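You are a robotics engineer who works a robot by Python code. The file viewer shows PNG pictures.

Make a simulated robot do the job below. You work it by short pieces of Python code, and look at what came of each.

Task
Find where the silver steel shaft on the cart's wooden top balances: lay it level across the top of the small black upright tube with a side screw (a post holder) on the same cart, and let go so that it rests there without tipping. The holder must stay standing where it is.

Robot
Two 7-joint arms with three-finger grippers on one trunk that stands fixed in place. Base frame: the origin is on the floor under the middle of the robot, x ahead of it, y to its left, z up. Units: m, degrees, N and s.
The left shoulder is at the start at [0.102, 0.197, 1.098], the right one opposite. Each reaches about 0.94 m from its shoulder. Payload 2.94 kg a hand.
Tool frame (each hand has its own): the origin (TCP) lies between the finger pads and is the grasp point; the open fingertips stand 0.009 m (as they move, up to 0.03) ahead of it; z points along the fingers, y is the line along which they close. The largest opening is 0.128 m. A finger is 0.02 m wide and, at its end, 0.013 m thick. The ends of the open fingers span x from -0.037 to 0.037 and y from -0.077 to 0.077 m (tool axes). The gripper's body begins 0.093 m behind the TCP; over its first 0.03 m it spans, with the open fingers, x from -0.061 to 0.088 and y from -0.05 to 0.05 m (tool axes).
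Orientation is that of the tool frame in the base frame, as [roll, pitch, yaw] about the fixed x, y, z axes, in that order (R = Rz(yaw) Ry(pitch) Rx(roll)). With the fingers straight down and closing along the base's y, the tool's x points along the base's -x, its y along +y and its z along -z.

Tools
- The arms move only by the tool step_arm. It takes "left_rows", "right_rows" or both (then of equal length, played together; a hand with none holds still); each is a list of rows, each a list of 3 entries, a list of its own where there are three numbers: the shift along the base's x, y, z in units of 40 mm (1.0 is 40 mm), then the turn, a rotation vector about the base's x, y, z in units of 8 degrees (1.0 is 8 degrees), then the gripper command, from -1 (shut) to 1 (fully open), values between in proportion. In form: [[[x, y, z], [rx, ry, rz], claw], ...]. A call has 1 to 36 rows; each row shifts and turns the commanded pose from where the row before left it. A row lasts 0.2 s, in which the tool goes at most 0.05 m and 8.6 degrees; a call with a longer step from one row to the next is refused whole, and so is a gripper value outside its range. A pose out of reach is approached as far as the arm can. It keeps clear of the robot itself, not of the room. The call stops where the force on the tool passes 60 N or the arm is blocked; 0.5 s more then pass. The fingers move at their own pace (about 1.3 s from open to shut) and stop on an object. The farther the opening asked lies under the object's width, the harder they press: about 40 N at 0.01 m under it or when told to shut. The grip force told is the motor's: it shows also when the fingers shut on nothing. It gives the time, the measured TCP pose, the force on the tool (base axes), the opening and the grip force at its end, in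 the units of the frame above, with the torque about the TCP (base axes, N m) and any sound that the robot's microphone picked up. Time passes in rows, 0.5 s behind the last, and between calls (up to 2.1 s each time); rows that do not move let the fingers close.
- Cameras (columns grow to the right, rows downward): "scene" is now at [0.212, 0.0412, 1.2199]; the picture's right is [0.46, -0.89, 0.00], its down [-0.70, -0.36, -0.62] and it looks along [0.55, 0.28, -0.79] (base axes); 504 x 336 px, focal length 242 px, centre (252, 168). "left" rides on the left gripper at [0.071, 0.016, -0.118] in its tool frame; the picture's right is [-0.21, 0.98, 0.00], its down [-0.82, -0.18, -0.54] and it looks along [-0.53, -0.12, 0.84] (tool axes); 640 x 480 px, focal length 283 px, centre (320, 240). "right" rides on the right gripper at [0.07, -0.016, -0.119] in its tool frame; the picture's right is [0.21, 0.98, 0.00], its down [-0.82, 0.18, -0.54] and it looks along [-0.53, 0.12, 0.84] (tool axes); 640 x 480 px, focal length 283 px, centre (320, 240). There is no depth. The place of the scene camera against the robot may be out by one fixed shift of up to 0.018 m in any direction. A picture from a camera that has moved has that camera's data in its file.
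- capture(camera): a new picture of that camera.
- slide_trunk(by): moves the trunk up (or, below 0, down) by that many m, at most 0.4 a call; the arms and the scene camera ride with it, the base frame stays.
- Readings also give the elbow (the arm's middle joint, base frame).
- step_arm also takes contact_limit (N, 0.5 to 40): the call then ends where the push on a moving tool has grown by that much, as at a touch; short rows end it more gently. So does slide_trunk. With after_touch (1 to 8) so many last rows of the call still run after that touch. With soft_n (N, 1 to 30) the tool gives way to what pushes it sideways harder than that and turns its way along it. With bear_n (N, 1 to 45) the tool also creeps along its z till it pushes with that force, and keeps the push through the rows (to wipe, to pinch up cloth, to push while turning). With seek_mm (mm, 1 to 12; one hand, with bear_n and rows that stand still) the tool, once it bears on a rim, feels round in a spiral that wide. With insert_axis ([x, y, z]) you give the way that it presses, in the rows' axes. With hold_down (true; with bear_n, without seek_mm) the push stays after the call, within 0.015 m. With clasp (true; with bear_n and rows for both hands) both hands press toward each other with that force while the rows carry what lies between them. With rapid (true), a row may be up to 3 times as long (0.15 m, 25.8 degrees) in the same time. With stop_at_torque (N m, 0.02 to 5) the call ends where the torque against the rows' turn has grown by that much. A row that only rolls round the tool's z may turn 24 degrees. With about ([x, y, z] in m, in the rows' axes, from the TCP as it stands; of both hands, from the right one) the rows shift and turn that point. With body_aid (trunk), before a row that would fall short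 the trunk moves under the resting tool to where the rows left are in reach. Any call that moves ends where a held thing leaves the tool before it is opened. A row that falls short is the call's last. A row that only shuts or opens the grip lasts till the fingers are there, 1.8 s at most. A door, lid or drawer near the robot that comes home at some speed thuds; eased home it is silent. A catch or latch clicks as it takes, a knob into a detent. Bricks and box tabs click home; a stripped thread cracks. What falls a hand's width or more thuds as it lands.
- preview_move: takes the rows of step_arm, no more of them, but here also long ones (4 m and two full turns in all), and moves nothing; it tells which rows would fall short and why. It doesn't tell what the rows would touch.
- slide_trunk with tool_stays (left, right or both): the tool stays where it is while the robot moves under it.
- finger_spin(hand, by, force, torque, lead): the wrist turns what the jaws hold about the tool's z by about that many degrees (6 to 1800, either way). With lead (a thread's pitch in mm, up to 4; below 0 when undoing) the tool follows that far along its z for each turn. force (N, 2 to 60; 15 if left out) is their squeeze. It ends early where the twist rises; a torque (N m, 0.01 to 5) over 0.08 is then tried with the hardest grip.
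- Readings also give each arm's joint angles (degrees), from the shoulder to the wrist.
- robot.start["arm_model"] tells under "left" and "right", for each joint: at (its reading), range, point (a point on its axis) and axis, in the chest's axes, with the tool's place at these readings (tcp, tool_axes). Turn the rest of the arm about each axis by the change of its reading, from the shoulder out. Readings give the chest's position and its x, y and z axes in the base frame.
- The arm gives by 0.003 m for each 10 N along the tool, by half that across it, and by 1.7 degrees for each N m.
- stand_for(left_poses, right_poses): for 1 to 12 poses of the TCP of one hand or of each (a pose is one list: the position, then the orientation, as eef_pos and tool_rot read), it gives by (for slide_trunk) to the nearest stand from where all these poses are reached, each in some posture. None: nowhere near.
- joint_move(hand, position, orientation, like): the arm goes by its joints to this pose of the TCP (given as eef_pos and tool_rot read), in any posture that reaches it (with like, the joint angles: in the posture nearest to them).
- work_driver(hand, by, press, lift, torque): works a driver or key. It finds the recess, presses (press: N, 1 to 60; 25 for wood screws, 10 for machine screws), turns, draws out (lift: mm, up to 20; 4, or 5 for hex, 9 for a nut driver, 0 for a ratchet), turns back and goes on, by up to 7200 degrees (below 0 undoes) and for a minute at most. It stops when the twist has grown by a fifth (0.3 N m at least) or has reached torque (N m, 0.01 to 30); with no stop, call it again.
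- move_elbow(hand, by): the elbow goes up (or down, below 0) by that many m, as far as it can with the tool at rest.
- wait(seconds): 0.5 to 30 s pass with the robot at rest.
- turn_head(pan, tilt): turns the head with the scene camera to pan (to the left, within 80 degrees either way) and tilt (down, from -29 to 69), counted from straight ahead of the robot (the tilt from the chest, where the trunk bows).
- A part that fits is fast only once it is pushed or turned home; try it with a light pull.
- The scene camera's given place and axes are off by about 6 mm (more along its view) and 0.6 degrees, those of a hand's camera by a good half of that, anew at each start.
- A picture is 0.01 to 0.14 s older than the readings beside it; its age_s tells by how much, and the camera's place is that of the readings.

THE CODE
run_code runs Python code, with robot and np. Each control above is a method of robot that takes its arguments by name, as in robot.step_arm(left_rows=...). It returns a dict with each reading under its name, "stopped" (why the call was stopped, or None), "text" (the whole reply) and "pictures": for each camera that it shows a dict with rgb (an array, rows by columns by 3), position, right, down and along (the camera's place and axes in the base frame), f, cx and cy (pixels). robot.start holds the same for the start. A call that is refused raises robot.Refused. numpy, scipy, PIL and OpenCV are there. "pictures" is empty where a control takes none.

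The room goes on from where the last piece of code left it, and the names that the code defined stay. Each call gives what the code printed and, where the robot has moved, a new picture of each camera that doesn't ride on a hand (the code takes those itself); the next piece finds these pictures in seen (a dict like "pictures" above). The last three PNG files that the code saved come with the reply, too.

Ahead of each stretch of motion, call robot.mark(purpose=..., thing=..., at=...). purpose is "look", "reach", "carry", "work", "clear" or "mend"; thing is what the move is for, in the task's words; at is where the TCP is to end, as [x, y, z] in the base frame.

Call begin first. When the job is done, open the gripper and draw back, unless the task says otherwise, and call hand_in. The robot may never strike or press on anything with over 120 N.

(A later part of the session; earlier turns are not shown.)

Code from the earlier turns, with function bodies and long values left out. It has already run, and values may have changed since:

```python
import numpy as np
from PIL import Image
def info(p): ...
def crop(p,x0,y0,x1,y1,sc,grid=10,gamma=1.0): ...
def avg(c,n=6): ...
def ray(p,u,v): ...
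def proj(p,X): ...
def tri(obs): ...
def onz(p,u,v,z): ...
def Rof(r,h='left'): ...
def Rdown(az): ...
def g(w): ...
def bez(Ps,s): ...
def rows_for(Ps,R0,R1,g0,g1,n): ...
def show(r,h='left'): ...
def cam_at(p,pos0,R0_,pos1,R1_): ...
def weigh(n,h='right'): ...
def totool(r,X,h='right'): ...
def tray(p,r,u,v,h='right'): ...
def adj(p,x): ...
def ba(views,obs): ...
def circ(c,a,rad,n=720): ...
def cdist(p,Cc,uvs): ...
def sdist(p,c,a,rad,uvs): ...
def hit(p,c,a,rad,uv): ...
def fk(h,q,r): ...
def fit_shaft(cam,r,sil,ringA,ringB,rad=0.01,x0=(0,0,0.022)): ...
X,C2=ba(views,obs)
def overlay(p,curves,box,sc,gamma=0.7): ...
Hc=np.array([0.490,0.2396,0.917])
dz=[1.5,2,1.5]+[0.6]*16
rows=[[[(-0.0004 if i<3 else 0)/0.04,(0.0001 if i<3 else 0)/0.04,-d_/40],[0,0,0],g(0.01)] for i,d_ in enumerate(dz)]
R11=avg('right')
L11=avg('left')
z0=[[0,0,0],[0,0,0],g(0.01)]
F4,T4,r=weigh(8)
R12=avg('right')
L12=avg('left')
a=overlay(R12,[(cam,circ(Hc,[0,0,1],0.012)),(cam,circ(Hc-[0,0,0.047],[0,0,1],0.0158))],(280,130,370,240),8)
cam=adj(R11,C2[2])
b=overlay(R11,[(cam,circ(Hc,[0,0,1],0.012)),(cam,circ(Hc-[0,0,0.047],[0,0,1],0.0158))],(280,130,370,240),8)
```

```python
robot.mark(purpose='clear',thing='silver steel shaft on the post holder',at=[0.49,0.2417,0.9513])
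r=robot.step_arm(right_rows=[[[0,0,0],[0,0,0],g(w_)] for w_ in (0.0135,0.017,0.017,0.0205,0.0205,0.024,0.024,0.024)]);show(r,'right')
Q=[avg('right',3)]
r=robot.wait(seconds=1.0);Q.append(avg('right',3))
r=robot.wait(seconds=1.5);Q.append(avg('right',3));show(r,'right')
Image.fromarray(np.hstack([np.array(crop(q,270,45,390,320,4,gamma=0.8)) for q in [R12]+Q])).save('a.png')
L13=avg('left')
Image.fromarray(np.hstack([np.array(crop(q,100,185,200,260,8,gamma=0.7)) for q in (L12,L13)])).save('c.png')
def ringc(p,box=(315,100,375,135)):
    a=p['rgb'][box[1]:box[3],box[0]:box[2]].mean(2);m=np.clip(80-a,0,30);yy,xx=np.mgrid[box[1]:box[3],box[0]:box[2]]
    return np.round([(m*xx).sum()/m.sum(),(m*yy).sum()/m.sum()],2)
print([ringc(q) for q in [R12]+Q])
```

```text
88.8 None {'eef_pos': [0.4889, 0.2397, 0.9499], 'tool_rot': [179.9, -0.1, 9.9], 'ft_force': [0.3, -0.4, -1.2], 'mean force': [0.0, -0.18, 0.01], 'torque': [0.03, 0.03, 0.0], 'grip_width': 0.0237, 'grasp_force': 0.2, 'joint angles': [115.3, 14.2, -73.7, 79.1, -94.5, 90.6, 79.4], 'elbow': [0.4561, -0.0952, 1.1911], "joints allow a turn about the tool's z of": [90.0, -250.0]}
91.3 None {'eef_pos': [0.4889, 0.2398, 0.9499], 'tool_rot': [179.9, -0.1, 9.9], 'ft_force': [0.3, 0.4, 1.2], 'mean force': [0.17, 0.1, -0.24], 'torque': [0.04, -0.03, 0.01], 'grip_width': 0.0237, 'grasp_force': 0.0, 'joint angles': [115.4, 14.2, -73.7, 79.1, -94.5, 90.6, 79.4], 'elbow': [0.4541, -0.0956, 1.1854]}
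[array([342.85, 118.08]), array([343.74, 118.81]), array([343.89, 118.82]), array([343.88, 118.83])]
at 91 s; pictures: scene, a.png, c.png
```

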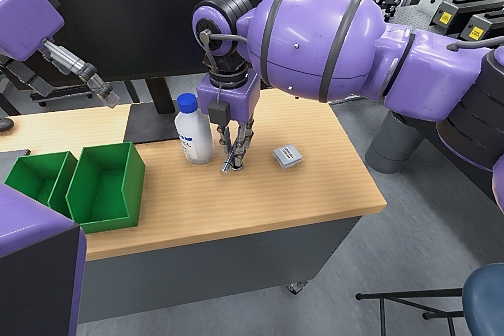

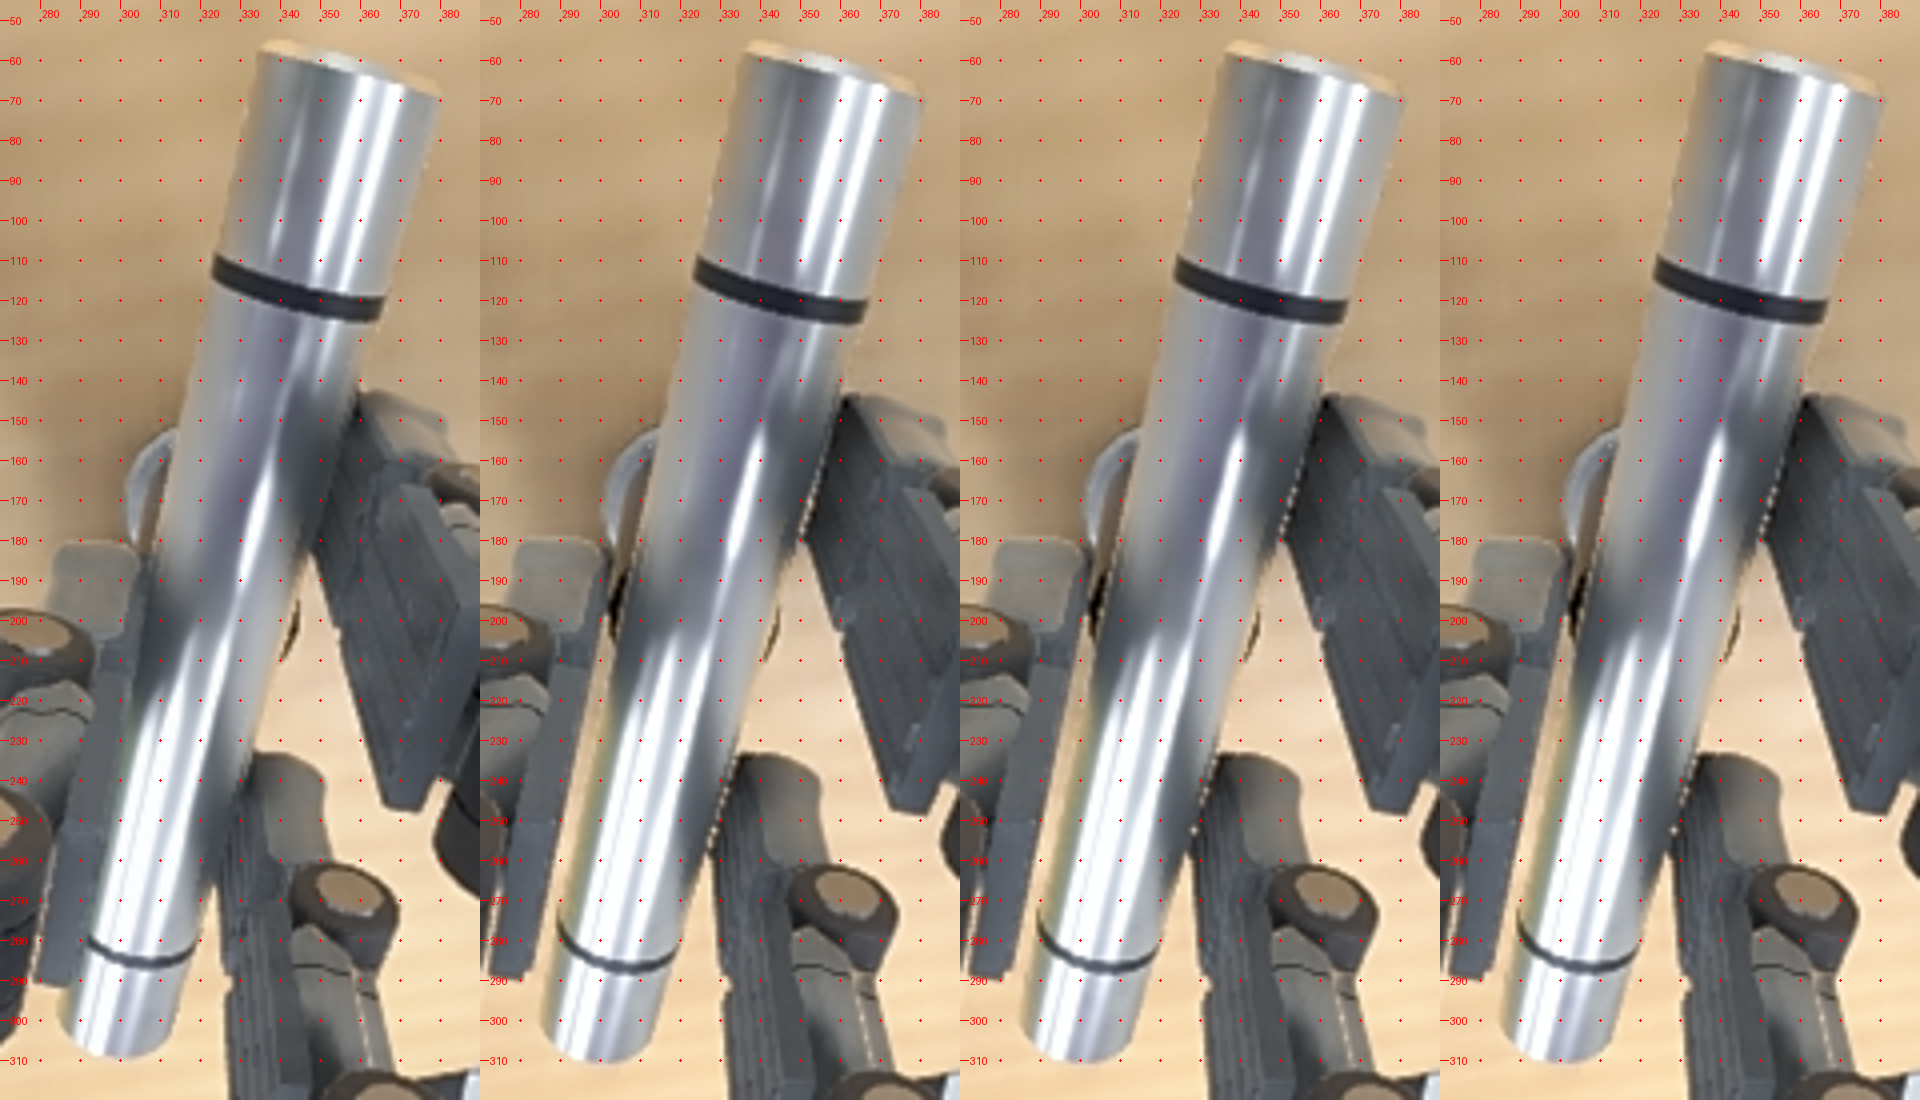

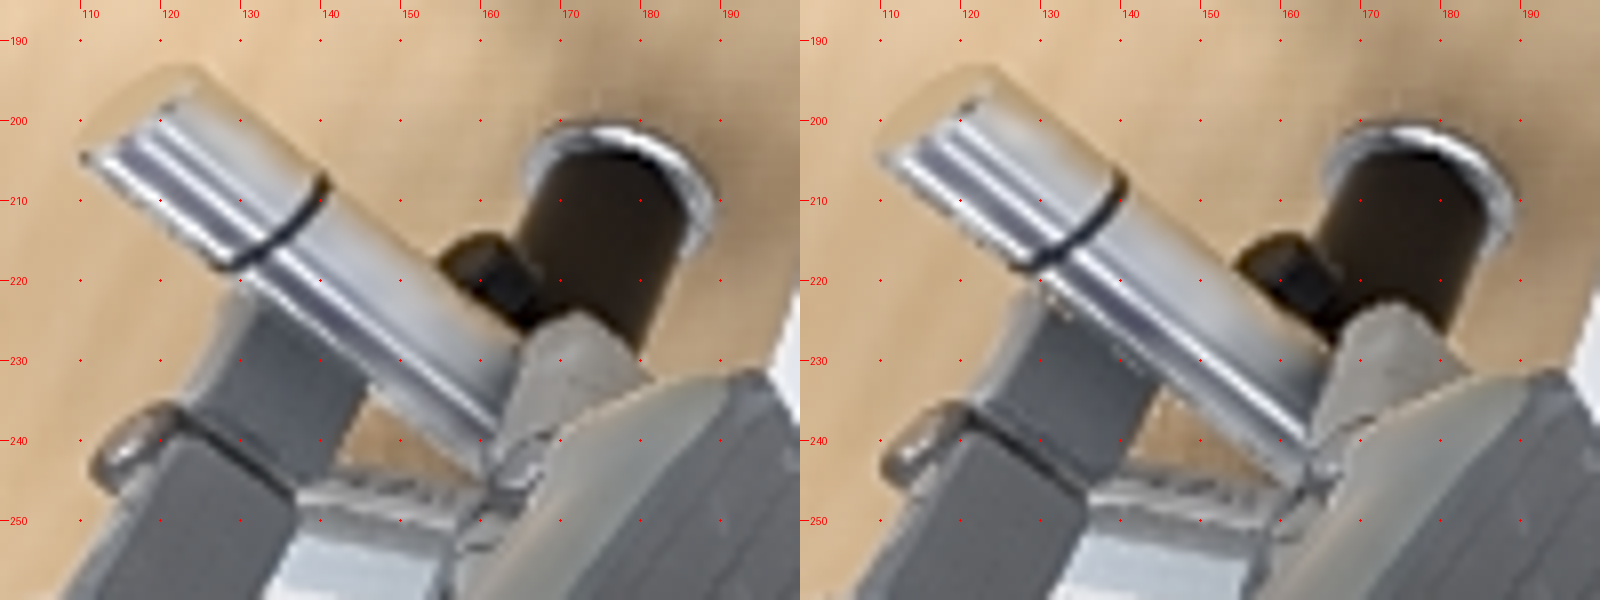

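```python
p=np.array(r['right_eef_pos']);E=np.array([0.51,0.11,1.06])
rows=[[[0,0,0],[0,0,0],g(w_)] for w_ in (0.031,0.039,0.046,0.046)]
rows+=rows_for([p,p+[0,0,0.05],p+[0,0,0.09],p+[0,-0.01,0.11],E],Rdown(10),Rdown(10),g(0.046),g(0.046),16)
t=robot.preview_move(right_rows=rows)['text'];print(t)
if 'every row' in t:
    robot.mark(purpose='clear',thing='silver steel shaft on the post holder',at=E.tolist())
    r=robot.step_arm(right_rows=rows);show(r,'right')
    Ra=avg('right');La=avg('left')
    r=robot.wait(seconds=5);print(r['text'][-300:])
    Rb=avg('right');Lb=avg('left');Sb=avg('scene')
    Image.fromarray(np.hstack([np.array(crop(q,100,50,280,250,5,gamma=0.8)) for q in (Ra,Rb)])).save('a.png')
    Image.fromarray(np.hstack([np.array(crop(q,100,185,200,260,6,gamma=0.7)) for q in (L13,La,Lb)])).save('c.png')
    crop(Sb,170,90,310,190,8).save('b.png')
```

```text
every row is in reach
96.6 None {'eef_pos': [0.5104, 0.1093, 1.0605], 'tool_rot': [179.9, 0.1, 9.9], 'ft_force': [-0.3, 0.4, 0.3], 'torque': [-0.03, -0.02, -0.04], 'grip_width': 0.0455, 'grasp_force': 0.0, 'joint angles': [117.3, 35.1, -64.8, 96.3, -85.6, 99.9, 77.6], 'elbow': [0.4669, -0.2181, 1.2405], "joints allow a turn about the tool's z of": [70.0, -250.0]}
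ngles: [117.3, 35.0, -64.9, 96.3, -85.6, 99.9, 77.6]
right_elbow: [0.463, -0.2202, 1.2421]
trunk travel left (down, up): [-0.414, 0.133]
chest position: [0.0536, -0.0006, 1.2055]
chest axes: [[0.8844, 0.0, -0.4668], [0.0, 1.0, 0.0], [0.4668, 0.0, 0.8844]]
head pan, tilt: [27.2, 51.8]
stops so far: 1
at 102 s; pictures: scene, a.png, c.png, b.png
```

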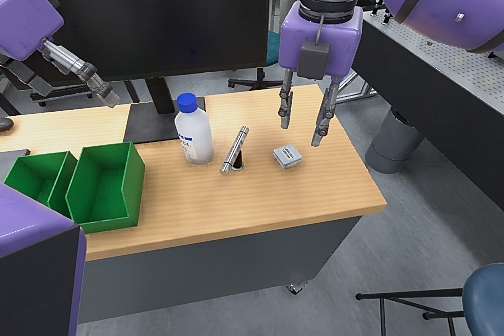

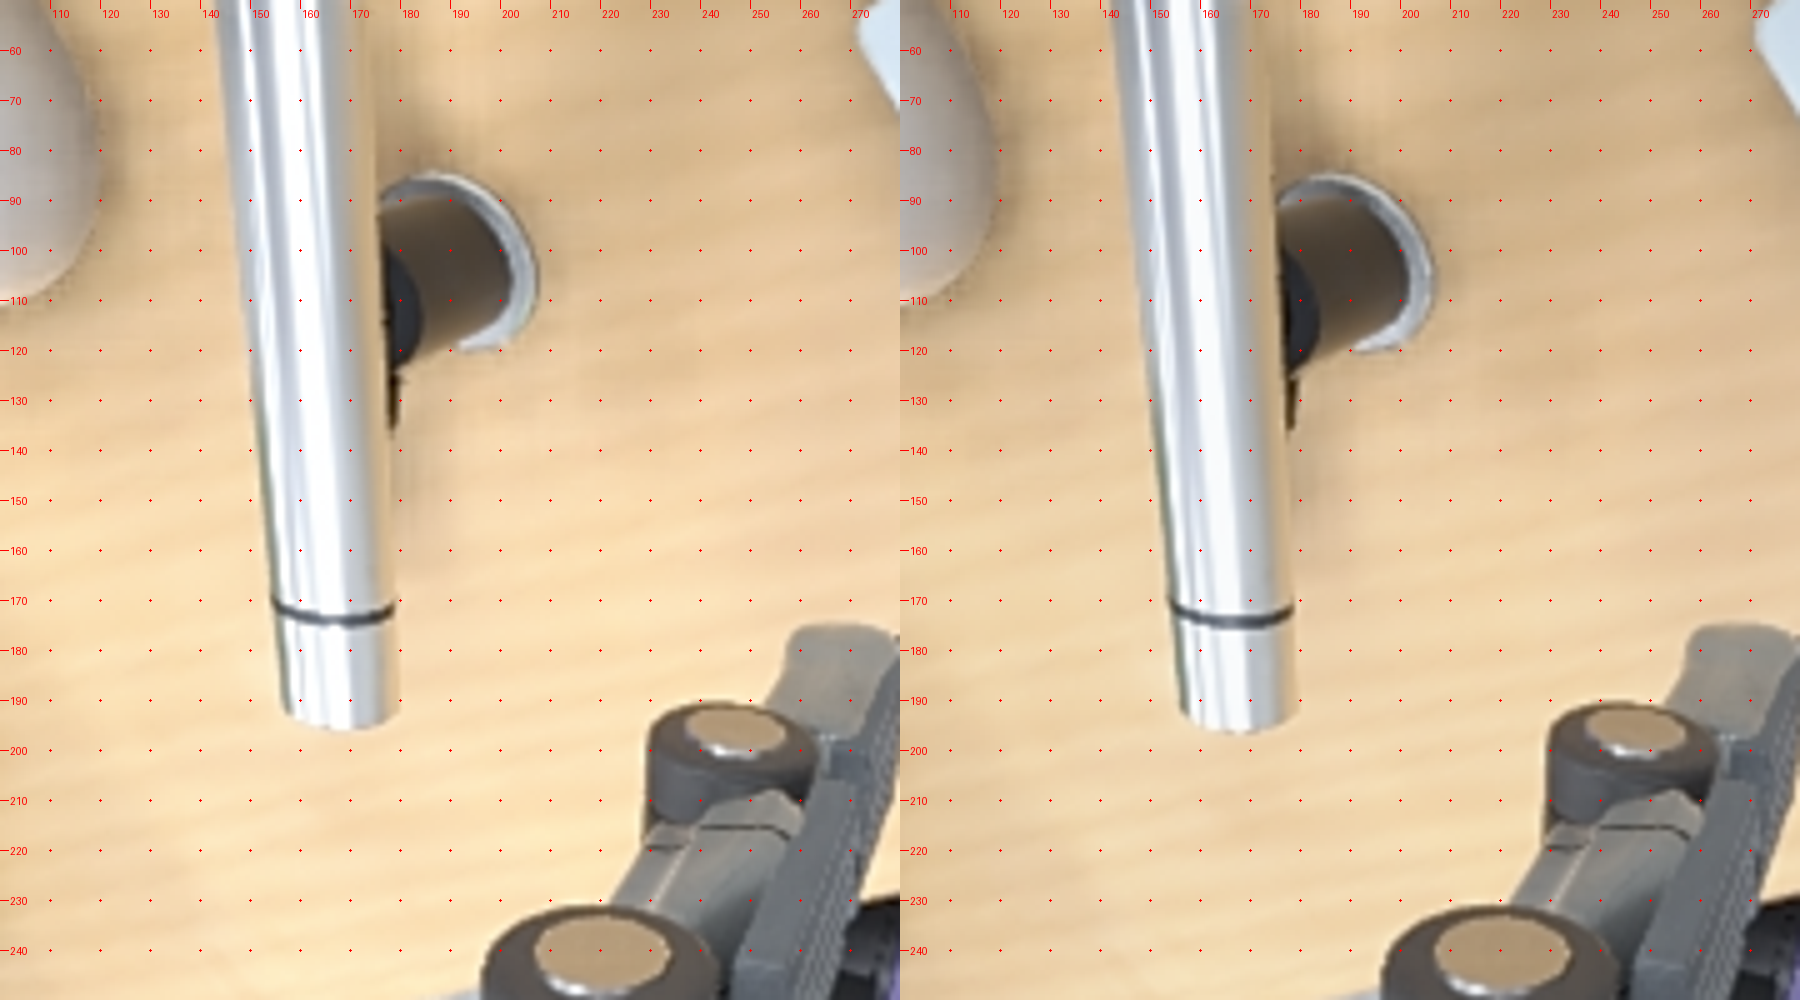

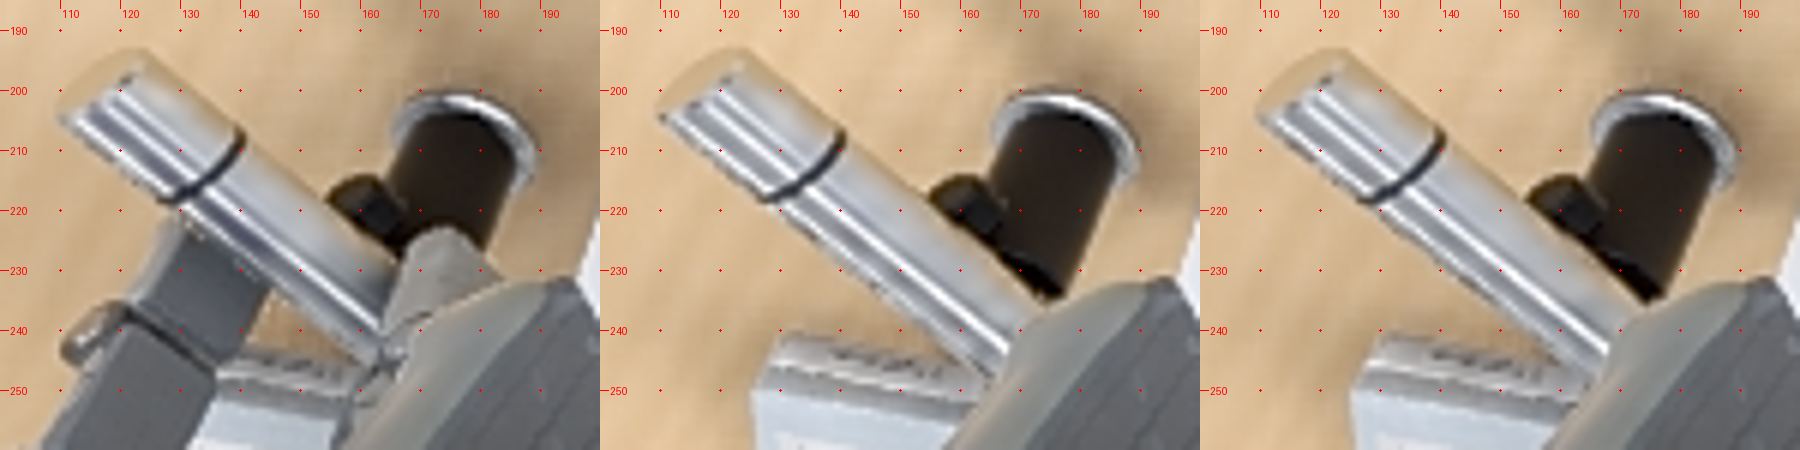

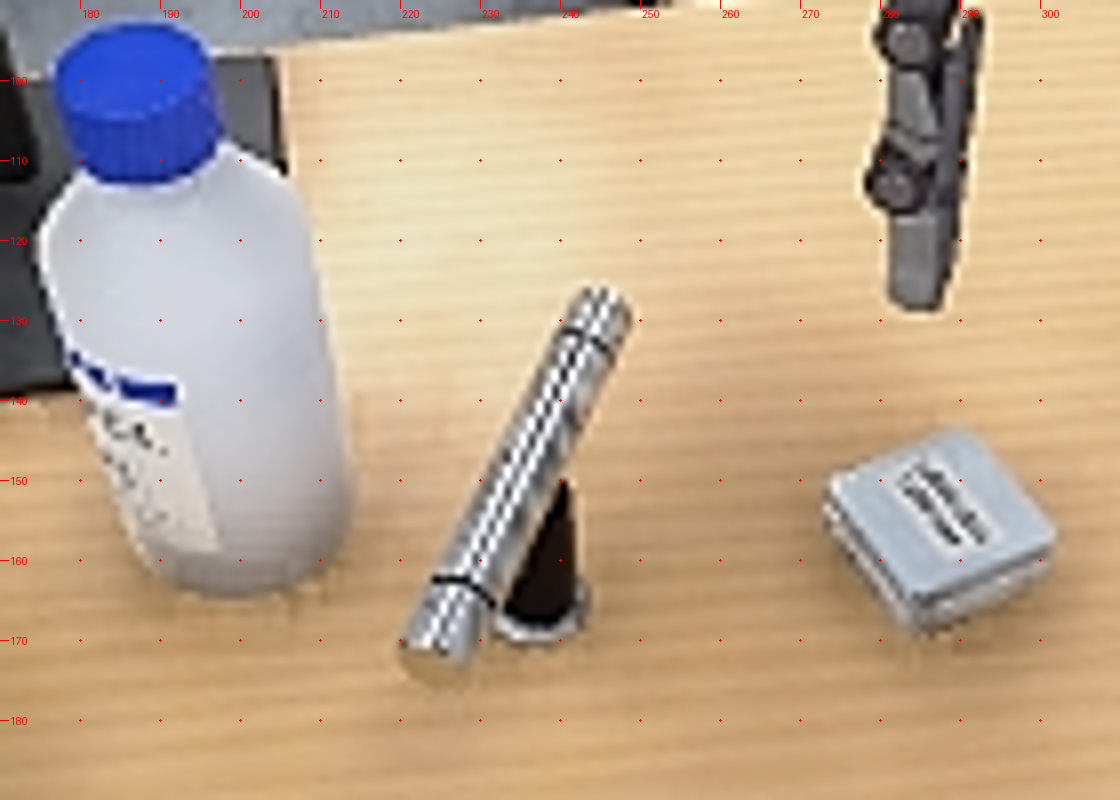

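```python
r=robot.wait(seconds=8);Rc_=avg('right')
def cen(p,box,th=110):
    a=p['rgb'][box[1]:box[3],box[0]:box[2]].mean(2);m=np.clip(th-a,0,40);yy,xx=np.mgrid[box[1]:box[3],box[0]:box[2]]
    return np.array([(m*xx).sum()/m.sum(),(m*yy).sum()/m.sum()])
for q in (Ra,Rb,Rc_): print(cen(q,(150,166,184,180),140).round(2),cen(q,(172,85,210,125)).round(2))
import cv2
for box in ((135,40,172,200),(185,75,215,125)):
    f_=lambda q:q['rgb'][box[1]:box[3],box[0]:box[2]].mean(2).astype(np.float32)
    print(cv2.findTransformECC(f_(Rb),f_(Rc_),np.eye(2,3,dtype=np.float32),cv2.MOTION_TRANSLATION)[1][:,2])
Sc=adj(Sb,C2[0]);cam=adj(Rc_,C2[2])
B,e=tri([(Sc,228,164.8),(cam,166.3,171),(adj(Lb,C2[1]),133.5,212.5)]);print(B,e)
a=np.array([np.cos(np.radians(9.9)),np.sin(np.radians(9.9)),0])
cs=lambda c:[(c,circ(B,a,0.01)),(c,circ(B+a*0.0973,a,0.01))]
overlay(Rc_,cs(cam),(110,0,240,210),4).save('a.png');overlay(Sb,cs(Sc),(200,115,270,185),10).save('b.png')
```

```text
[166.25 172.6 ] [186.92 103.64]
[165.24 173.05] [186.42 103.83]
[165.67 173.05] [186.44 103.99]
[0.01487315 0.01680085]
[-0.01879991  0.02303054]
[0.44278786 0.23074044 0.92924079] [[-0.2, -0.2], [0.7, 0.1], [-0.0, -0.1]]
at 110 s; pictures: scene, a.png, b.png
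```

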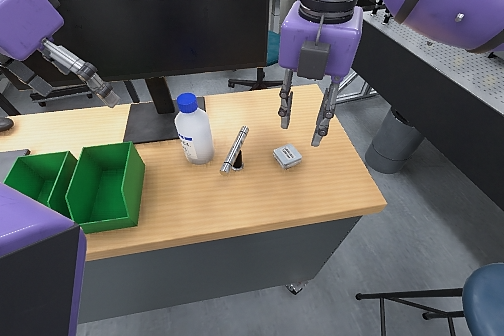

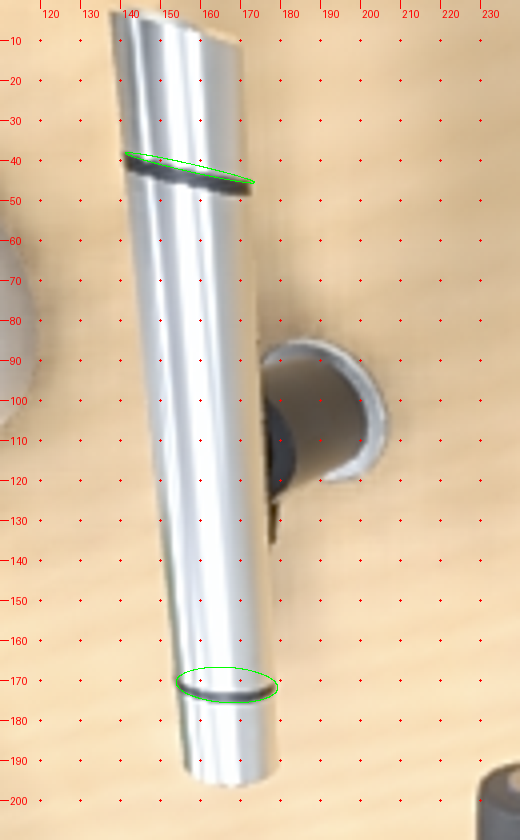

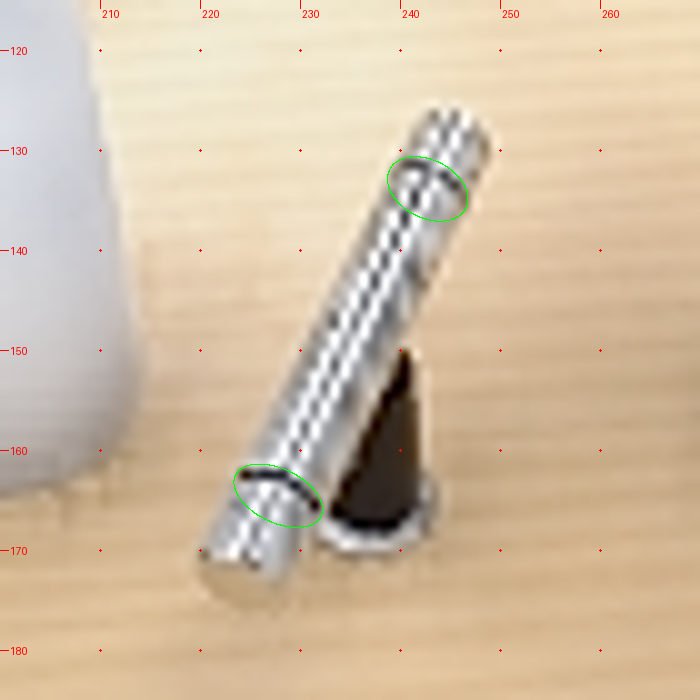

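Request:
hand_in()

```text
Handed in.
```

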